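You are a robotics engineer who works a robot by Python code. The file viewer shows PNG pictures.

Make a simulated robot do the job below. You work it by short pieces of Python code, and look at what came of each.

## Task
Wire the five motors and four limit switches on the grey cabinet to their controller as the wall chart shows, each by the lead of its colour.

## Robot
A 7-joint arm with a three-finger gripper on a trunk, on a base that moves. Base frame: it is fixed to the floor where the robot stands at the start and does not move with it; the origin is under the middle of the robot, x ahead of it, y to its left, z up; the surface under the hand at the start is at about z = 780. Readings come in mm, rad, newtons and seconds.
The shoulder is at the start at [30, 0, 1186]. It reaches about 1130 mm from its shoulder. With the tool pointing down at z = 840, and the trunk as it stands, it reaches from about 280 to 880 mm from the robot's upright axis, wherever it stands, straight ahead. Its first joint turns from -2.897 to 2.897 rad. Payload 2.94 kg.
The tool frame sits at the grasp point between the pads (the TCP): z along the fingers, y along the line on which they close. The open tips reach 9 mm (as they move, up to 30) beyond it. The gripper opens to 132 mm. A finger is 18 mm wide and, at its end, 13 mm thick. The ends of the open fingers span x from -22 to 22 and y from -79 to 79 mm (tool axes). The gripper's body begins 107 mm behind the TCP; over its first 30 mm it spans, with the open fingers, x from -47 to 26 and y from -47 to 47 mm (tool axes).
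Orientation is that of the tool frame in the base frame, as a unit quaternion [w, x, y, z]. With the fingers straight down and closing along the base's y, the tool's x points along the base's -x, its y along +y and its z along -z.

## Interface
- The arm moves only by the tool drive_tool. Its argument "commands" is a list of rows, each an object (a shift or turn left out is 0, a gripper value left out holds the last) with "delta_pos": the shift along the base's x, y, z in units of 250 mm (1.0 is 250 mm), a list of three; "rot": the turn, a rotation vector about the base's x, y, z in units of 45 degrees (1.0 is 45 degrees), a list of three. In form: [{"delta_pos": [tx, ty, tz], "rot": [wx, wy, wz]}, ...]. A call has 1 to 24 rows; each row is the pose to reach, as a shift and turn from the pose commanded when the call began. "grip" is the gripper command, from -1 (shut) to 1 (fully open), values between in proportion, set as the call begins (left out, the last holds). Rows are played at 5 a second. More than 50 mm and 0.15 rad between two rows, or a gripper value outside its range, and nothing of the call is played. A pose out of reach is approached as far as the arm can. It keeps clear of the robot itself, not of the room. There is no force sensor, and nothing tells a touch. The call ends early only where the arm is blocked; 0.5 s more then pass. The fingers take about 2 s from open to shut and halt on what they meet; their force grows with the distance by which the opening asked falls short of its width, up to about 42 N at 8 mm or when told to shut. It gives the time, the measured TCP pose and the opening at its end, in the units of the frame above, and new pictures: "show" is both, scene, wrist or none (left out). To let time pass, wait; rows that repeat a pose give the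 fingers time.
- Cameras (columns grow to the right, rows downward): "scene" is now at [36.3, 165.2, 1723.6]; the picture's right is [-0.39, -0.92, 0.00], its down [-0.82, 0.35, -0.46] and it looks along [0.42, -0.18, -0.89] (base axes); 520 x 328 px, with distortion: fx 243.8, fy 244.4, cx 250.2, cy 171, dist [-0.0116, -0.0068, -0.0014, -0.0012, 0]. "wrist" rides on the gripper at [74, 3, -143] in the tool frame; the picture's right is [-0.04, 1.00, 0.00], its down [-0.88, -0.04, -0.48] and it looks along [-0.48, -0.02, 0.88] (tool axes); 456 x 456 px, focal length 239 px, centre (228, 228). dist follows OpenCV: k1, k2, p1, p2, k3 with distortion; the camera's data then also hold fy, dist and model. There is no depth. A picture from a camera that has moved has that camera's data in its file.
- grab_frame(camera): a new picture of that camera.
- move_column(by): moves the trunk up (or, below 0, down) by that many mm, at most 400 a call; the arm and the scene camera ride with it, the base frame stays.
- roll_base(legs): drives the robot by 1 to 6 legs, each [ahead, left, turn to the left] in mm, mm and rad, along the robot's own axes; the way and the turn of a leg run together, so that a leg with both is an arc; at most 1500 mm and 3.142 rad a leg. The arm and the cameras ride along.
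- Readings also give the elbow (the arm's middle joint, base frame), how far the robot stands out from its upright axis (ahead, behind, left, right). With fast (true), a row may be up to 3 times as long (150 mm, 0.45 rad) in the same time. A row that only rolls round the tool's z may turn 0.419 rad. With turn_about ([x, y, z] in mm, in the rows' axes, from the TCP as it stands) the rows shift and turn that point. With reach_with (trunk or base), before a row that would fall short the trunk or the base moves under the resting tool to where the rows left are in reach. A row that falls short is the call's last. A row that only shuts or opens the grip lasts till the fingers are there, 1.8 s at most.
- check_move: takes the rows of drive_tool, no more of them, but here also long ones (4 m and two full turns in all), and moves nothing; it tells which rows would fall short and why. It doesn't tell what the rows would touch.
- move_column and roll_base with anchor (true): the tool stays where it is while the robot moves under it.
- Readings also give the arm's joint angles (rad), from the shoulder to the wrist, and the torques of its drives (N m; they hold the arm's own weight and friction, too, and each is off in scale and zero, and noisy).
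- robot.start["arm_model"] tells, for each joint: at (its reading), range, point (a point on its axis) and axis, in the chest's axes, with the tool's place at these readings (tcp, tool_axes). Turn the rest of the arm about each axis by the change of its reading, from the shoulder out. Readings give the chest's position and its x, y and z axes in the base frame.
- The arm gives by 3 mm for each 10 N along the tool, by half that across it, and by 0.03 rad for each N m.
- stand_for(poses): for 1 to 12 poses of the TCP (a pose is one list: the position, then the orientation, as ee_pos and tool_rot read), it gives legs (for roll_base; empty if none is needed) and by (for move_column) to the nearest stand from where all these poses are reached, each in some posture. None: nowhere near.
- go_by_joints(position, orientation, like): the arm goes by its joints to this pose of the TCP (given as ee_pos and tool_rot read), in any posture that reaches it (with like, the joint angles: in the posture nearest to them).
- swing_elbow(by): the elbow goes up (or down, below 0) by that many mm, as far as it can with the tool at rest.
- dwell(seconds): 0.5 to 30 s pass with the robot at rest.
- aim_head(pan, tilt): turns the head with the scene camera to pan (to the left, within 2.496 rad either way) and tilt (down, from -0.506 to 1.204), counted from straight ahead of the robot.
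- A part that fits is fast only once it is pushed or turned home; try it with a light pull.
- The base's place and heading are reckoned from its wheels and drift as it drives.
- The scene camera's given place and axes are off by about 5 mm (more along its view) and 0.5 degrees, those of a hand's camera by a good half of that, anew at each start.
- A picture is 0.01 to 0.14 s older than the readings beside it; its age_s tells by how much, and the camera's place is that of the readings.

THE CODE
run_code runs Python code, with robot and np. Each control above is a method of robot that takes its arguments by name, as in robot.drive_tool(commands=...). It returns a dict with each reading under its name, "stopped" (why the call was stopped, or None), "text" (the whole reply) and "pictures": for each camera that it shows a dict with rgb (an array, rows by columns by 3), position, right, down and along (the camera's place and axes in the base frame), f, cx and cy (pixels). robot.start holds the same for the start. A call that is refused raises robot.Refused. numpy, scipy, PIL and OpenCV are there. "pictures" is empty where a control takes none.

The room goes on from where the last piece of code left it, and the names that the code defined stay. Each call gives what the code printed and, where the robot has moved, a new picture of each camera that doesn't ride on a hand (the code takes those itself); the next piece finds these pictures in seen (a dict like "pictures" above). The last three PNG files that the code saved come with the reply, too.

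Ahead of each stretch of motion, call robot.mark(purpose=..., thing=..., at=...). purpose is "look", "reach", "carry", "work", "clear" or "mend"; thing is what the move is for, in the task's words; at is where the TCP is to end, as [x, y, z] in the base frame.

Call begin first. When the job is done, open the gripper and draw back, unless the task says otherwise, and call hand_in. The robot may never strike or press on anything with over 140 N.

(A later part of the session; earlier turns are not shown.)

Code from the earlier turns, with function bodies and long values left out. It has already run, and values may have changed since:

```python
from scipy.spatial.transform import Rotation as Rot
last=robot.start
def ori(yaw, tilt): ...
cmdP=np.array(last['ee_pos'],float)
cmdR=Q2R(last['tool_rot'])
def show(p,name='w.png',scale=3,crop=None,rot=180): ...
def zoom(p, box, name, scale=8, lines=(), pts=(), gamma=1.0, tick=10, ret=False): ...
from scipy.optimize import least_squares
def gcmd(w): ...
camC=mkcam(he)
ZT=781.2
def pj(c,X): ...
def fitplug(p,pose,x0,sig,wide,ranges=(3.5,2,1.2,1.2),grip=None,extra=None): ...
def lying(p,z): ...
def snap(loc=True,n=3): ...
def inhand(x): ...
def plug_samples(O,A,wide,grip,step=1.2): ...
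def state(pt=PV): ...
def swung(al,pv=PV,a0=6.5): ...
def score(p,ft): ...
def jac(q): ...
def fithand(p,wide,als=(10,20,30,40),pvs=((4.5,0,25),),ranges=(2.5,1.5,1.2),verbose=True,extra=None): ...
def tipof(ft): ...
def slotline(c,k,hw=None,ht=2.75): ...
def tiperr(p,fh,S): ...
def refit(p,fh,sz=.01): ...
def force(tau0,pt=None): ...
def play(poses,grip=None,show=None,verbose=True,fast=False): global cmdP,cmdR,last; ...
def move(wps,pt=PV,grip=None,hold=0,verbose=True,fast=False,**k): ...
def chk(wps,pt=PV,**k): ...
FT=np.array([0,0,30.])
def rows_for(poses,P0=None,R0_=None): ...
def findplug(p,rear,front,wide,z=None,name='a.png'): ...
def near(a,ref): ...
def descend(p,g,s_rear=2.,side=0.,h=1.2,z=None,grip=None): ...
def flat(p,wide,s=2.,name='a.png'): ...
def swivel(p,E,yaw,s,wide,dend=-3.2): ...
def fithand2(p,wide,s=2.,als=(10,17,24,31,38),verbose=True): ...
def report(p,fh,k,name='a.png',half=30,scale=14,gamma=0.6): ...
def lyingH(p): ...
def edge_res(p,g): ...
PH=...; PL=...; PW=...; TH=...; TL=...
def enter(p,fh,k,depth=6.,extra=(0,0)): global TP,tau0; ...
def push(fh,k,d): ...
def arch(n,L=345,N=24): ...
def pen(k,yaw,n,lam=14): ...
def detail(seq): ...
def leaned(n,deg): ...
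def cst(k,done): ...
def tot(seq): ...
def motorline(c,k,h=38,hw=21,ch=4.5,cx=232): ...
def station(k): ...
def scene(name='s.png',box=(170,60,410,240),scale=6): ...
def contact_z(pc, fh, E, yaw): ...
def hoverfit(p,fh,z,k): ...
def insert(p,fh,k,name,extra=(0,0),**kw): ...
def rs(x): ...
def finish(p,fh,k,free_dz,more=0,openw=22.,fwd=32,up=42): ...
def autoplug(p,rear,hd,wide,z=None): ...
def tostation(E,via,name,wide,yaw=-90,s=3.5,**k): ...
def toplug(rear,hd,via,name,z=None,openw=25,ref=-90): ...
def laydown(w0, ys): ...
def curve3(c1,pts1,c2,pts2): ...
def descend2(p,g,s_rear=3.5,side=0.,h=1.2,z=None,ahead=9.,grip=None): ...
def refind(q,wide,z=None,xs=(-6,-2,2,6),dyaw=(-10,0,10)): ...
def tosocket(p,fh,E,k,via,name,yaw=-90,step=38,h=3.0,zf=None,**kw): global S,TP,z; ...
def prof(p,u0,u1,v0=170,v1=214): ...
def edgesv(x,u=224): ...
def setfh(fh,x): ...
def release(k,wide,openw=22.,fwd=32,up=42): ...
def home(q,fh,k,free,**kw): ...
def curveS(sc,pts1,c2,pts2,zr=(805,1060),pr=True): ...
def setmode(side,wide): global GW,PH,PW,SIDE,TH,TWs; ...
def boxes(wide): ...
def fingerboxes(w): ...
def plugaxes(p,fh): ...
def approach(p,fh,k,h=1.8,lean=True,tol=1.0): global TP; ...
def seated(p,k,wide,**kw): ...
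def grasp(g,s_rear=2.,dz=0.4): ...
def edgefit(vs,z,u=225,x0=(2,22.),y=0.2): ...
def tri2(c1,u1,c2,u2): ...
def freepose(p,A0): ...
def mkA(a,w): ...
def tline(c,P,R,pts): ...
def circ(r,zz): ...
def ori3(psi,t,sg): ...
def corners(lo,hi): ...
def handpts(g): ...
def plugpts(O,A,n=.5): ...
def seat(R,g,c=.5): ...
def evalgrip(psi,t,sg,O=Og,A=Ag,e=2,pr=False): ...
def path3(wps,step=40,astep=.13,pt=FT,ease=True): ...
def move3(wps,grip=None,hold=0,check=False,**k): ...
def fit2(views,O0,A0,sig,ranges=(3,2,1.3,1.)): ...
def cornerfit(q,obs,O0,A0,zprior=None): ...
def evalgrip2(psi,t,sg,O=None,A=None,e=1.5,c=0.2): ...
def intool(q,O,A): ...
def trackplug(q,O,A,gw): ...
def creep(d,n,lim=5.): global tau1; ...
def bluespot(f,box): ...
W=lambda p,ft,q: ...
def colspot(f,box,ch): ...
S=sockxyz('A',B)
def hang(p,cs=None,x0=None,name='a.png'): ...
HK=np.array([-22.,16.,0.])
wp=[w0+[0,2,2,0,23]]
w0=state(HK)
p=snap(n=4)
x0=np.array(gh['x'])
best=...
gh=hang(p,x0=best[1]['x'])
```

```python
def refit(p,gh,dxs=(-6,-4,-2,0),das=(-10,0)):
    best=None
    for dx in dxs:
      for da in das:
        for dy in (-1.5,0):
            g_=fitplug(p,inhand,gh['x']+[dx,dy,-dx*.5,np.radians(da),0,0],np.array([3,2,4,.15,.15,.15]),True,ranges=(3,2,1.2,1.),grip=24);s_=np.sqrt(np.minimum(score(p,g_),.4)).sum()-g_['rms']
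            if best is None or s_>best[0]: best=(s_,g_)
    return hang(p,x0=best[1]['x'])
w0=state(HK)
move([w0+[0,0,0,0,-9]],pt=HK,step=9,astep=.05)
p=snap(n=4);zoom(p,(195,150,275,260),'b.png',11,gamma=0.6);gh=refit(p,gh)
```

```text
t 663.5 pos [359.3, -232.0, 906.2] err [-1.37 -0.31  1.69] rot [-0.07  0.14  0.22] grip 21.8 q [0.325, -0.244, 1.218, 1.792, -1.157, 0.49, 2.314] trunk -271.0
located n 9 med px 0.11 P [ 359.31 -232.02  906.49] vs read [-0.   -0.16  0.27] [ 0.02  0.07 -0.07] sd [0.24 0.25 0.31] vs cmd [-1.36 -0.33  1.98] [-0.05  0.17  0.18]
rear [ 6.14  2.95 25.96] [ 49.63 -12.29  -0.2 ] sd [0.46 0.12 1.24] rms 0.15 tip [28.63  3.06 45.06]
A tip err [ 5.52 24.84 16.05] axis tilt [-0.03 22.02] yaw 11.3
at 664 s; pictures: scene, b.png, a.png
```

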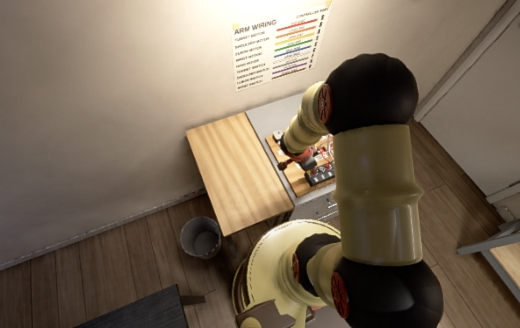

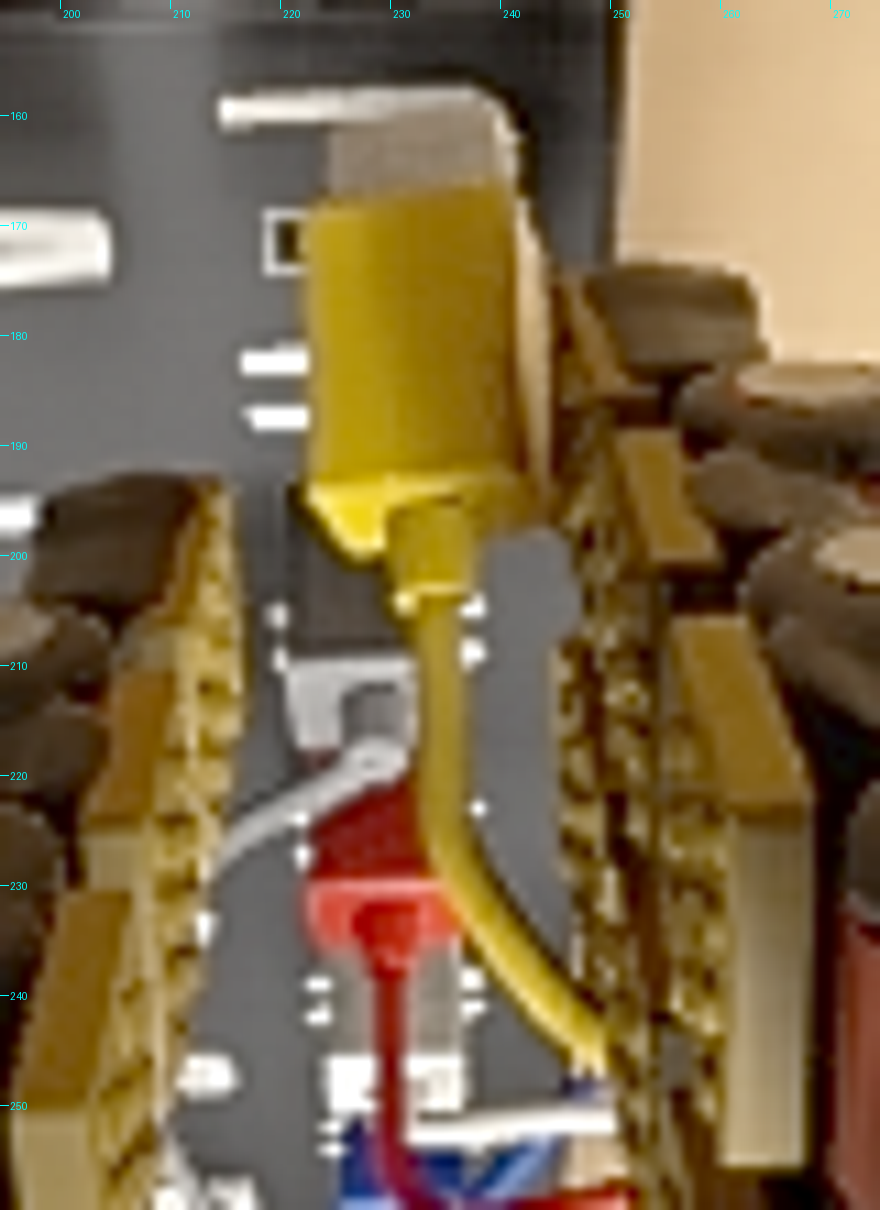

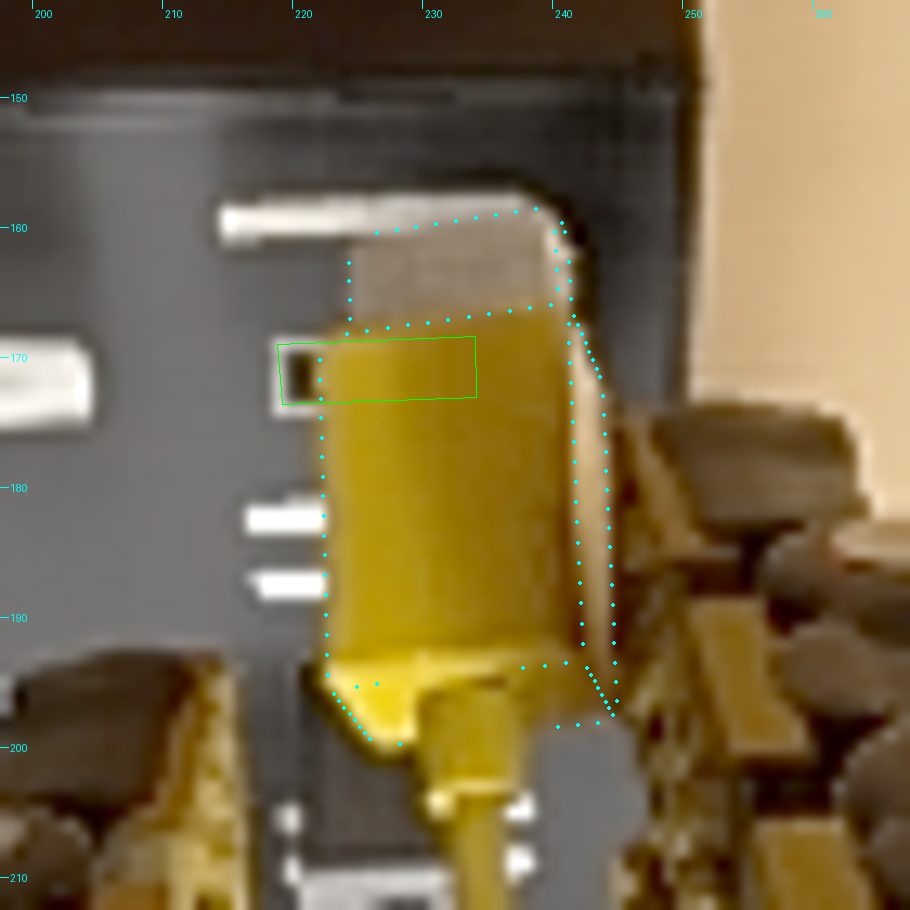

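```python
TP=tipof(gh);e=tiperr(p,gh,S);w0=state(TP)
t=w0-np.r_[e,0,0]+[0,-.8,1.0,0,0]
robot.mark(purpose='mend',thing='yellow lead, controller plug',at=list(t[:3]-ori(-90,27).apply(TP)))
move([t+[0,3,7,0,0],t],pt=TP,step=7)
p=snap(n=4);zoom(p,(195,150,275,260),'b.png',11,gamma=0.6);gh=refit(p,gh,dxs=(-2,0,2),das=(-5,3))
```

```text
t 665.2 pos [353.2, -258.2, 890.6] err [-1.95 -0.87  1.14] rot [-0.07  0.14  0.22] grip 21.8 q [0.401, -0.234, 1.271, 1.74, -1.227, 0.461, 2.313] trunk -271.0
located n 10 med px 0.16 P [ 353.14 -258.18  891.96] vs read [0.37 0.34 1.35] [-0.    0.06 -0.04] sd [0.2  0.24 0.31] vs cmd [-2.01 -0.85  2.49] [-0.05  0.16  0.17]
rear [ 7.7   2.57 23.25] [ 50.18 -14.9    1.64] sd [0.44 0.12 1.19] rms 0.18 tip [30.29  1.74 42.22]
A tip err [-1.96  1.45  3.3 ] axis tilt [-1.83 22.3 ] yaw 14.4
at 665 s; pictures: scene, b.png, a.png
```

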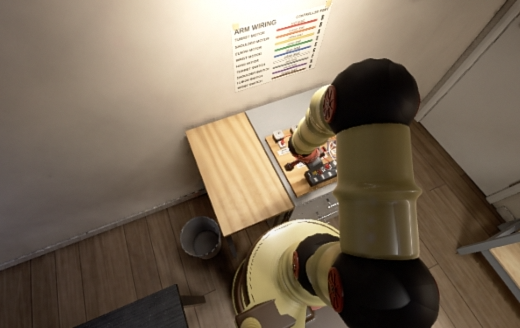

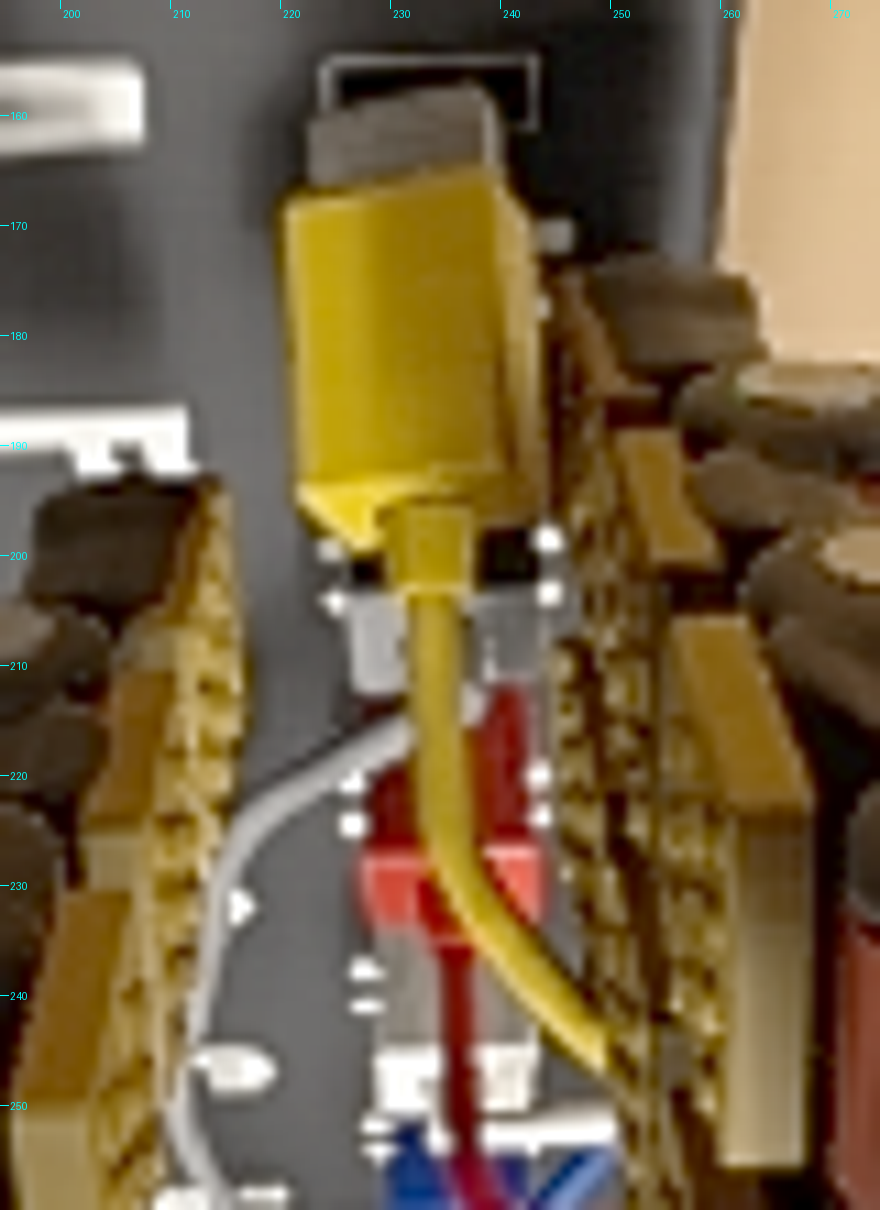

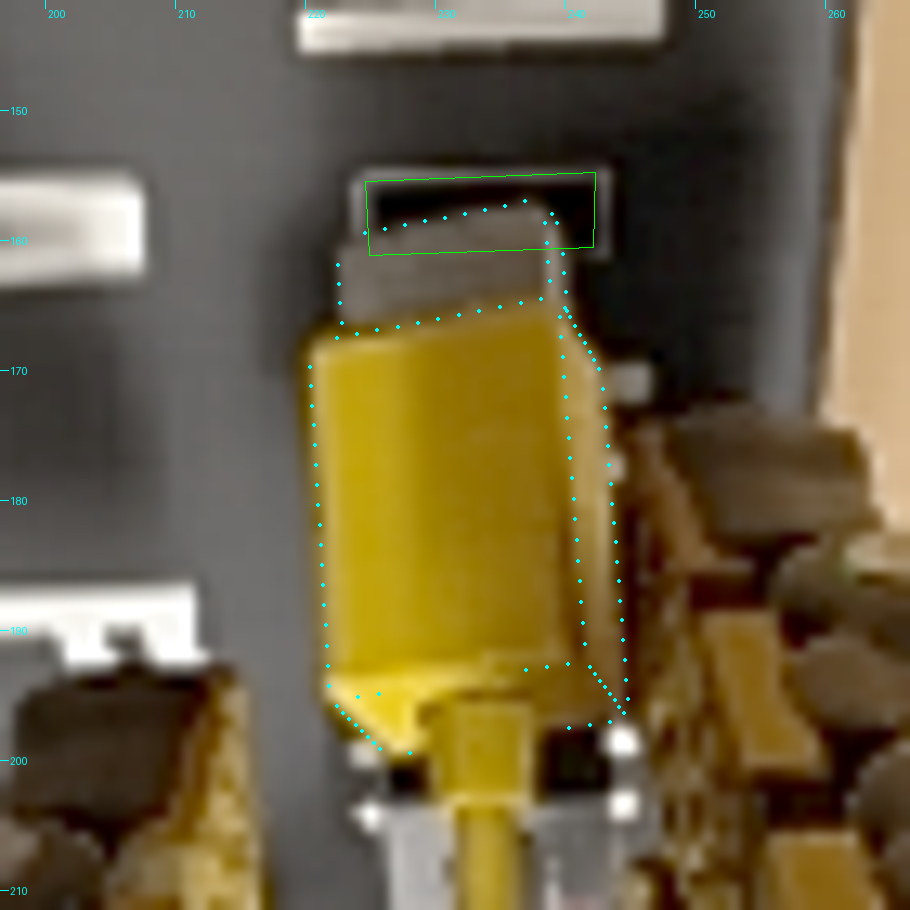

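```python
w0=state(TP)
move([w0+[2.1,0,-2.2,0,0],w0+[2.1,.3,-4.5,0,0],w0+[2.1,2.5,-9,0,0]],pt=TP,step=2.2,ease=False)
p=snap(n=4);zoom(p,(195,150,275,260),'b.png',11,gamma=0.6);gh=refit(p,gh,dxs=(-6,-4,-2,0),das=(-6,3))
```

```text
t 666.9 pos [355.8, -255.4, 881.8] err [-1.45 -0.57  1.34] rot [-0.07  0.14  0.22] grip 21.8 q [0.389, -0.225, 1.3, 1.712, -1.239, 0.463, 2.337] trunk -271.0
located n 8 med px 0.16 P [ 355.63 -254.86  882.95] vs read [ 0.42 -0.14  1.11] [-0.05  0.07 -0.07] sd [0.21 0.26 0.36] vs cmd [-1.62 -0.03  2.49] [-0.06  0.2   0.11]
rear [ 4.62  0.3  14.03] [48.72 -1.26 -1.55] sd [0.67 0.17 1.43] rms 0.26 tip [26.79  1.1  33.49]
A tip err [-0.11  5.61  3.66] axis tilt [ 1.32 21.15] yaw 0.6
at 667 s; pictures: scene, b.png, a.png
```

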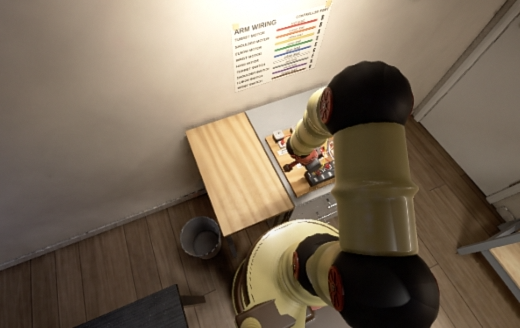

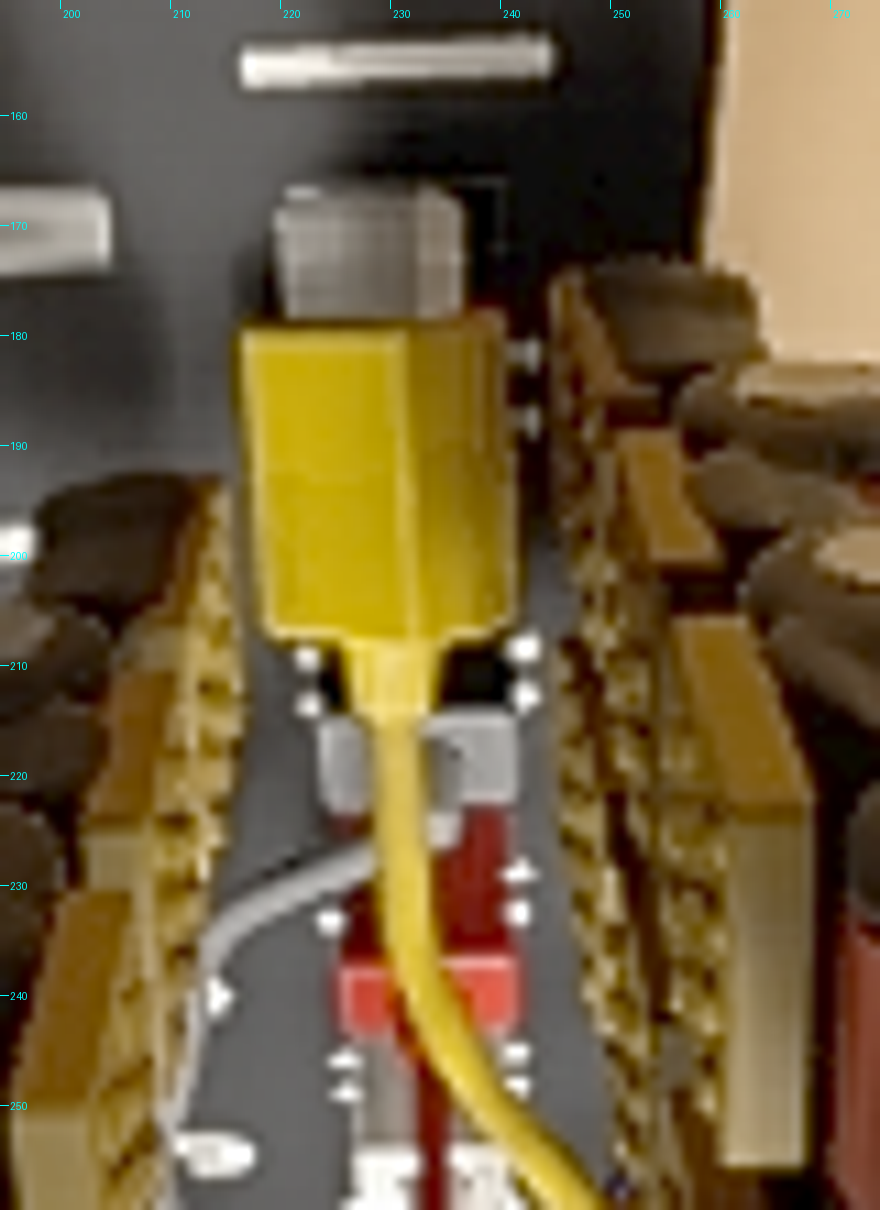

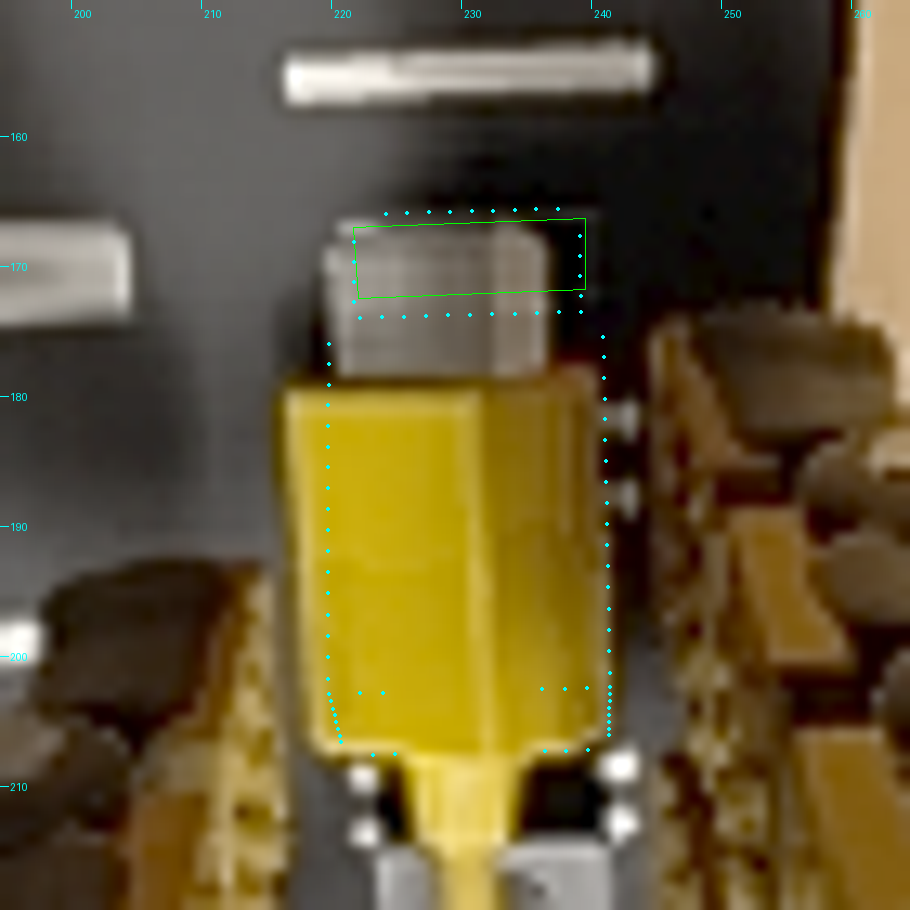

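```python
def hang2(p,cs,x0):
    P3=np.array([(a,b*PW/2,c*PH/2) for a,b,c in cs]);U=np.array(list(cs.values()))
    f=least_squares(lambda y:(pj(camC,P3@inhand(y)[1].T+inhand(y)[0])-U).ravel(),x0)
    print('corners',f.x[:3],np.degrees(f.x[3:]),np.abs(f.fun).max());return hang(p,x0=f.x)
gh=hang2(p,{(PL,1,1):(215.9,179.2),(PL,-1,1):(230.9,179.4),(PL,-1,-1):(240.3,177.5),(0,1,1):(218.4,207.6),(0,-1,1):(232.5,208.2),(0,-1,-1):(241.5,206.6)},[0,0,22,1.1,-.7,0])
for b_ in (1,-1):
    print([np.round(gh['O']+gh['A']@np.array([a,b_*PW/2,c*PH/2]),1) for a,c in ((0,1),(0,-1),(PL,-1),(PL,1))])
print([np.round(W(p,gh,(PL+TL,b_*6.3,c*TH/2))-S,1) for b_ in (1,-1) for c in (1,-1)])
show(p)
```

```text
corners [-3.75 -0.56 30.57] [ 76.35 -41.01   1.45] 0.45708641668153405
rear [-1.93 -0.34 25.96] [ 77.67 -40.48   1.45] sd [0.32 0.13 1.04] rms 0.20 tip [26.84 -1.02 32.5 ]
A tip err [-2.22  6.1   4.52] axis tilt [-1.55 43.95] yaw 29.4
[array([-2.3, -9.6, 26.6]), array([-4. , -2.5, 34.7]), array([17.3, -3. , 39.6]), array([ 19. , -10.1,  31.5])]
[array([ 0.1,  1.8, 17.2]), array([-1.6,  8.9, 25.3]), array([19.7,  8.4, 30.1]), array([21.4,  1.3, 22. ])]
[array([-8.4,  4.4,  2.7]), array([-5.6,  2.4,  0.2]), array([1.2, 9.8, 8.9]), array([4. , 7.8, 6.3])]
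at 667 s; pictures: a.png, w.png
```

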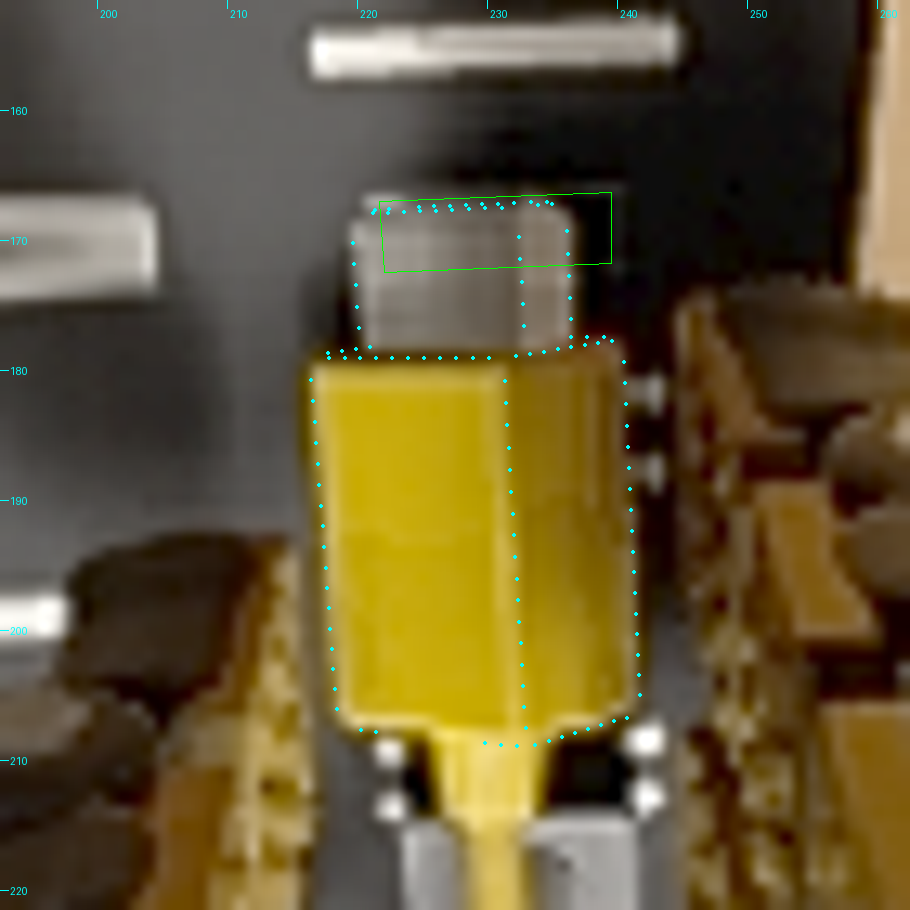

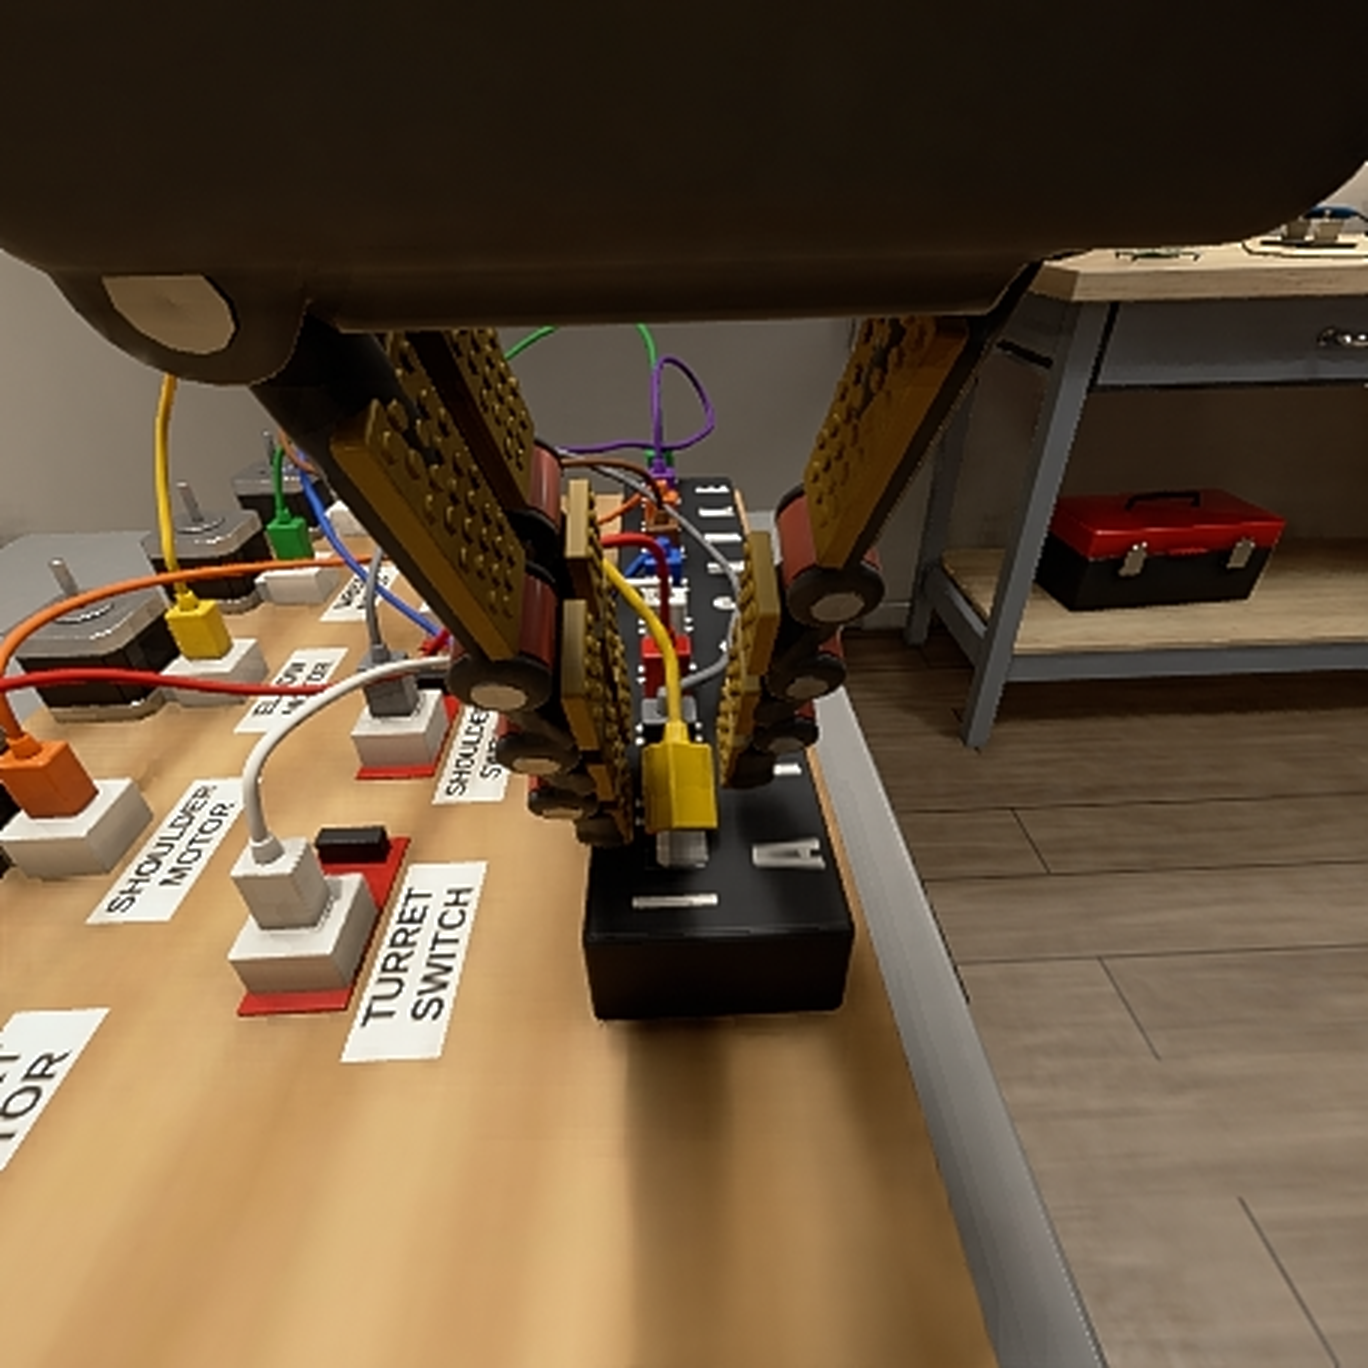

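```python
Aw=p['Rv'].as_matrix()@gh['A'];Ow=W(p,gh,(0,0,0));print('plug axes (cols)\n',Aw,Ow)
def gripfor(Aw,Ow,al,rear):
    O_,A_=inhand([rear[0],0,rear[1],np.radians(al),0,0]);R=Rot.from_matrix(Aw@A_.T);return Ow-R.apply(O_),R
for al in (78,70,60):
    P_,R_=gripfor(Aw,Ow,al,(1.5,24.5))
    print(al,P_,R_.as_matrix()[:,2],'turn %.1f'%np.degrees((R_*p['Rv'].inv()).magnitude()))
    for nm,q_ in dict(single_f=(10,-22,30),single_b=(-9,-22,30),near=(24,11,30),far=(-21,11,30),cam=(74,3,-143),body=(26,-47,-107),knuck=(10,-36,-50),farnotch=(-21,14,-13)).items(): print('   ',nm,np.round(P_+R_.apply(q_)))
    print(robot.check_move(commands=rows_for([(P_,R_)]))['text'])
print('now farnotch',p['Pv']+p['Rv'].apply((-21,14,-13)))
```

```text
plug axes (cols)
 [[-0.03 -0.76 -0.65]
 [ 0.77 -0.43  0.47]
 [-0.64 -0.48  0.6 ]] [ 355.24 -268.38  860.71]
78 [ 340.09 -262.18  879.  ] [ 0.63 -0.3  -0.72] turn 40.5
    single_f [ 341. -272.  842.]
    single_b [ 344. -288.  851.]
    near [ 363. -246.  851.]
    far [ 371. -284.  873.]
    cam [ 241. -154.  946.]
    body [ 233. -228.  920.]
    knuck [ 280. -254.  892.]
    farnotch [ 346. -270.  906.]
would fall short: row 1 (row 1: joint 3, 7 at its end (1 is at the shoulder); short by 9.0 mm and 0.349 rad; another posture of the arm reaches the last pose; with reach_with the robot looks for a place from which the rows are in reach)
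70 [ 340.92 -265.2   880.39] [ 0.6  -0.18 -0.78] turn 41.2
    single_f [ 340. -271.  842.]
    single_b [ 344. -288.  850.]
    near [ 361. -245.  853.]
    far [ 372. -285.  871.]
    cam [ 239. -172.  964.]
    body [ 235. -243.  931.]
    knuck [ 281. -263.  898.]
    farnotch [ 349. -275.  906.]
would fall short: row 1 (row 1: joint 3, 7 at its end (1 is at the shoulder); short by 10.0 mm and 0.314 rad; another posture of the arm reaches the last pose; with reach_with the robot looks for a place from which the rows are in reach)
60 [ 342.35 -269.06  881.59] [ 0.55 -0.03 -0.84] turn 44.0
    single_f [ 339. -270.  843.]
    single_b [ 345. -287.  848.]
    near [ 359. -243.  856.]
    far [ 374. -284.  867.]
    cam [ 241. -197.  984.]
    body [ 239. -263.  942.]
    knuck [ 284. -274.  903.]
    farnotch [ 353. -282.  905.]
every row is in reach
now farnotch [ 369.73 -267.62  904.03]
at 667 s; pictures: scene
```

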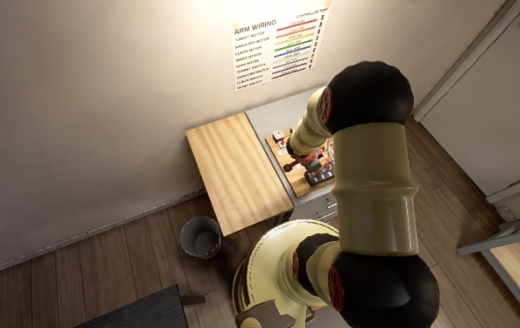

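```python
d=cmdR.apply([-1.5,0.5,2.4])
robot.mark(purpose='mend',thing='yellow lead, controller plug',at=list(cmdP+d))
move([state(FT)+np.r_[d,0,0]],pt=FT,grip=gcmd(13),hold=4)
p=snap(n=4);zoom(p,(195,150,275,270),'b.png',10,gamma=0.6)
x0=gh['x']+[1.5,0,-2.4,0,0,0];gh=hang(p,x0=fitplug(p,inhand,x0,np.array([3,2,3,.2,.3,.15]),True,ranges=(3,2,1.2),grip=24)['x'])
```

```text
t 667.9 pos [356.7, -257.6, 881.3] err [-1.05 -0.34  2.3 ] rot [-0.07  0.14  0.22] grip 14.6 q [0.394, -0.218, 1.3, 1.705, -1.239, 0.461, 2.334] trunk -271.0
located n 8 med px 0.19 P [ 357.03 -257.56  881.46] vs read [0.28 0.08 0.37] [-0.05  0.11 -0.06] sd [0.21 0.27 0.34] vs cmd [-0.72 -0.31  2.46] [-0.11  0.24  0.11]
rear [ 1.18  0.05 21.69] [ 79.52 -31.07   2.22] sd [0.32 0.17 1.1 ] rms 0.31 tip [30.12 -1.04 27.35]
A tip err [-0.86  8.63  6.12] axis tilt [-2.35 45.01] yaw 21.8
at 668 s; pictures: scene, b.png, a.png
```

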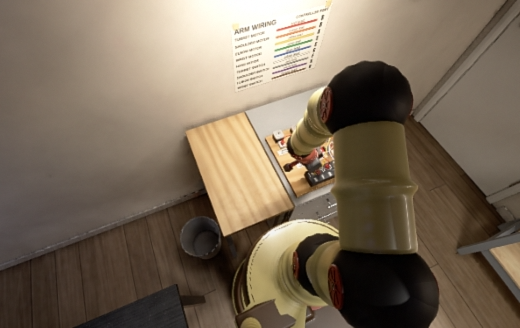

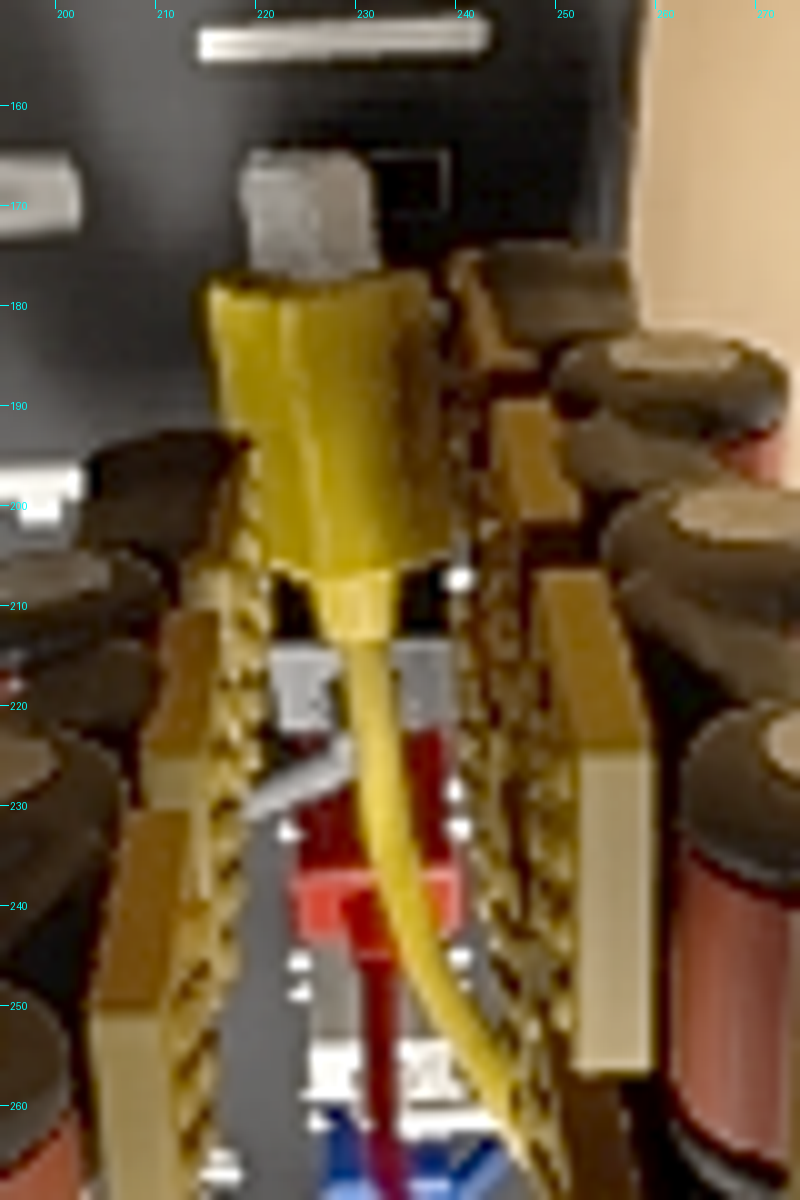

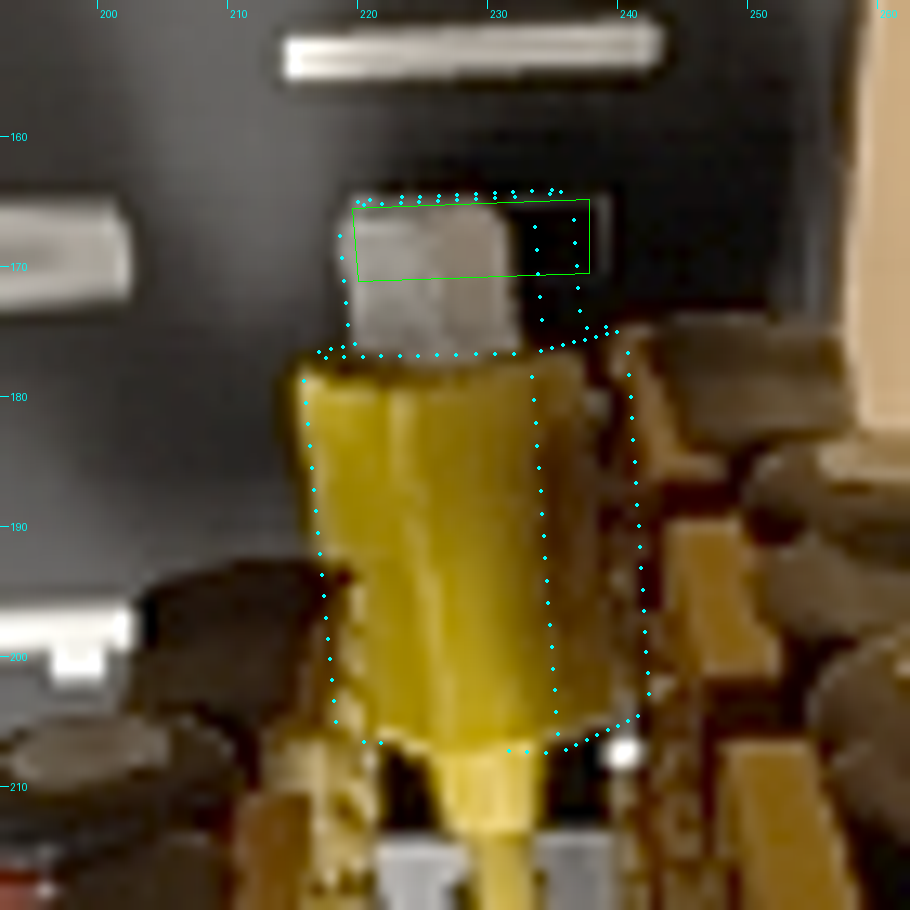

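```python
p=snap(n=4);print(last['grip_width'])
gh=hang2(p,{(PL,1,1):(215.1,177.6),(PL,-1,1):(223.2,179.0),(PL,-1,-1):(237.5,176.4),(0,-1,1):(226.7,207.3),(0,-1,-1):(239.8,204.6)},[0,0,25,1.3,-1.1,0])
for b_ in (1,-1):
    print([np.round(gh['O']+gh['A']@np.array([a,b_*PW/2,c*PH/2]),1) for a,c in ((0,1),(0,-1),(PL,-1),(PL,1))])
print([np.round(W(p,gh,(PL+TL,b_*6.3,c*TH/2))-S,1) for b_ in (1,-1) for c in (1,-1)])
```

```text
located n 8 med px 0.20 P [ 357.03 -257.56  881.46] vs read [0.28 0.09 0.37] [-0.05  0.11 -0.06] sd [0.21 0.27 0.34] vs cmd [-0.72 -0.3   2.46] [-0.11  0.24  0.11]
14.6
corners [-2.87 -1.15 33.1 ] [ 83.45 -63.3    5.15] 0.8150136043451255
rear [-1.29 -1.05 27.11] [ 78.47 -60.5    4.81] sd [0.39 0.16 1.22] rms 0.27 tip [27.29 -3.09 34.16]
A tip err [-2.92  3.01  1.36] axis tilt [-4.2  43.16] yaw 50.5
[array([-2.8, -9.4, 30.7]), array([-3.4,  0. , 36.1]), array([17.7, -1.5, 41.3]), array([ 18.4, -11. ,  35.9])]
[array([ 0.8, -2.1, 18.2]), array([ 0.2,  7.3, 23.5]), array([21.3,  5.8, 28.7]), array([22. , -3.6, 23.4])]
[array([-7.9, -0.2, -1.7]), array([-4.2, -1.3, -3.5]), array([-1.7,  7.4,  6.2]), array([2. , 6.2, 4.5])]
at 668 s; pictures: a.png
```

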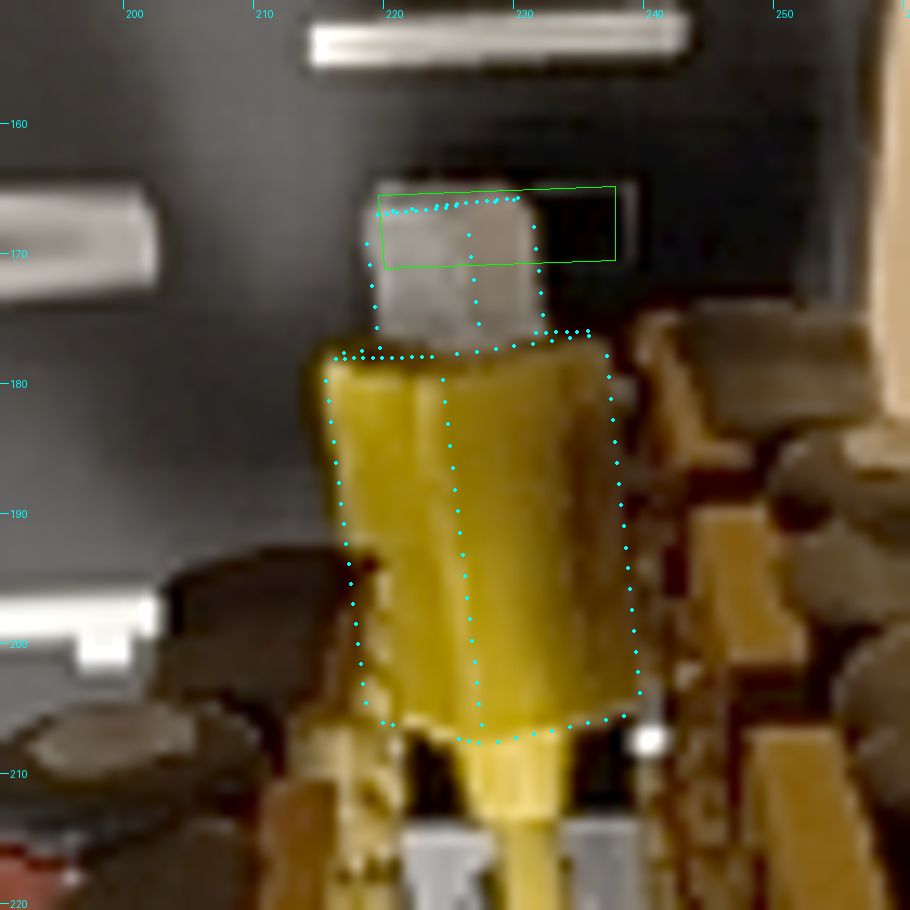

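```python
move([state(FT)+[0,0,0.01,0,0]],pt=FT,grip=gcmd(8),hold=2)
p=snap(n=4);zoom(p,(195,150,275,270),'b.png',10,gamma=0.6);print(last['grip_width'],last['joint torques'])
```

```text
t 669.3 pos [356.9, -257.7, 881.6] err [-0.85 -0.44  2.59] rot [-0.17  0.23  0.28] grip 13.0 q [0.394, -0.216, 1.299, 1.703, -1.239, 0.464, 2.332] trunk -271.0
located n 8 med px 0.18 P [ 357.22 -257.74  881.7 ] vs read [ 0.26 -0.01  0.29] [-0.04  0.07 -0.07] sd [0.22 0.27 0.36] vs cmd [-0.53 -0.49  2.69] [-0.2   0.29  0.14]
13.0 [-0.96, -14.0, -19.03, -4.74, -0.13, 0.84, -0.09]
at 669 s; pictures: scene, b.png
```

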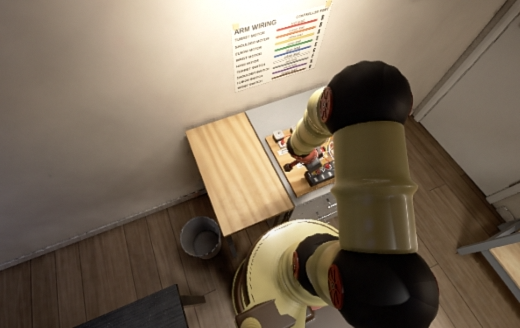

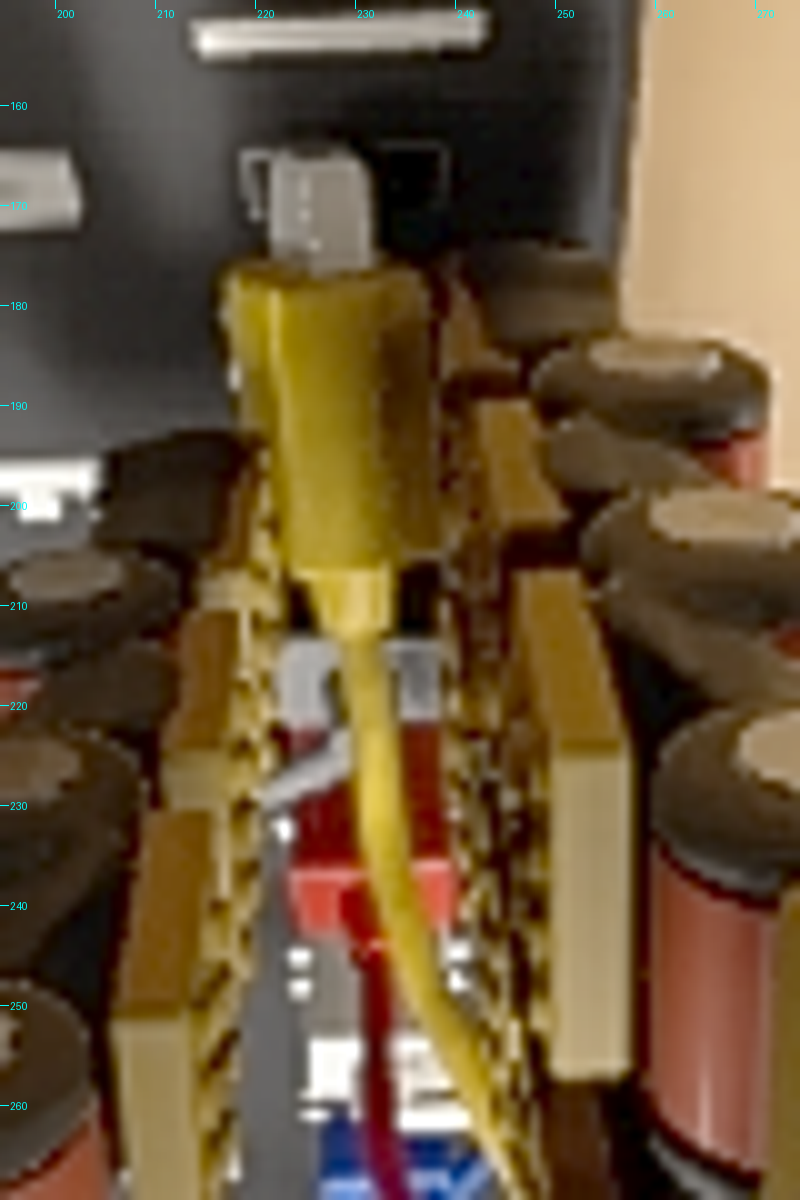

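```python
w0=state(FT);print(w0)
wp=[w0+[0,0,16,0,0],(378,-258,935,-90,20),(450,-256,1015,-90,10),(550,-260,1030,-90,4),(660,-280,950,-90,0),(700,-300,850,-90,0),(704,-303,ZT+9,-90,0)]
if chk(wp,FT,step=32):
    robot.mark(purpose='mend',thing='yellow lead, controller plug (lay it flat to grip anew)',at=[704,-303,ZT+39])
    move(wp,pt=FT,step=32)
    p=snap(n=3);show(p);zoom(p,(195,150,275,270),'b.png',10,gamma=0.6);print(last['joint torques'])
```

```text
[ 357.75 -270.88  852.28  -90.     27.  ]
21 rows: every row is in reach
t 674.7 pos [702.8, -303.9, 821.0] err [-1.2 -0.9  0.8] rot [-0.16 -0.   -0.16] grip 12.8 q [0.424, 0.929, 0.403, 1.012, -0.003, 0.792, 1.152] trunk -271.0
no board patches; P [ 702.42 -303.94  821.77] vs cmd [-1.58 -0.94  1.57]
[-1.69, -39.68, -25.61, -10.04, 0.11, 0.16, -0.01]
at 675 s; pictures: scene, w.png, b.png
```

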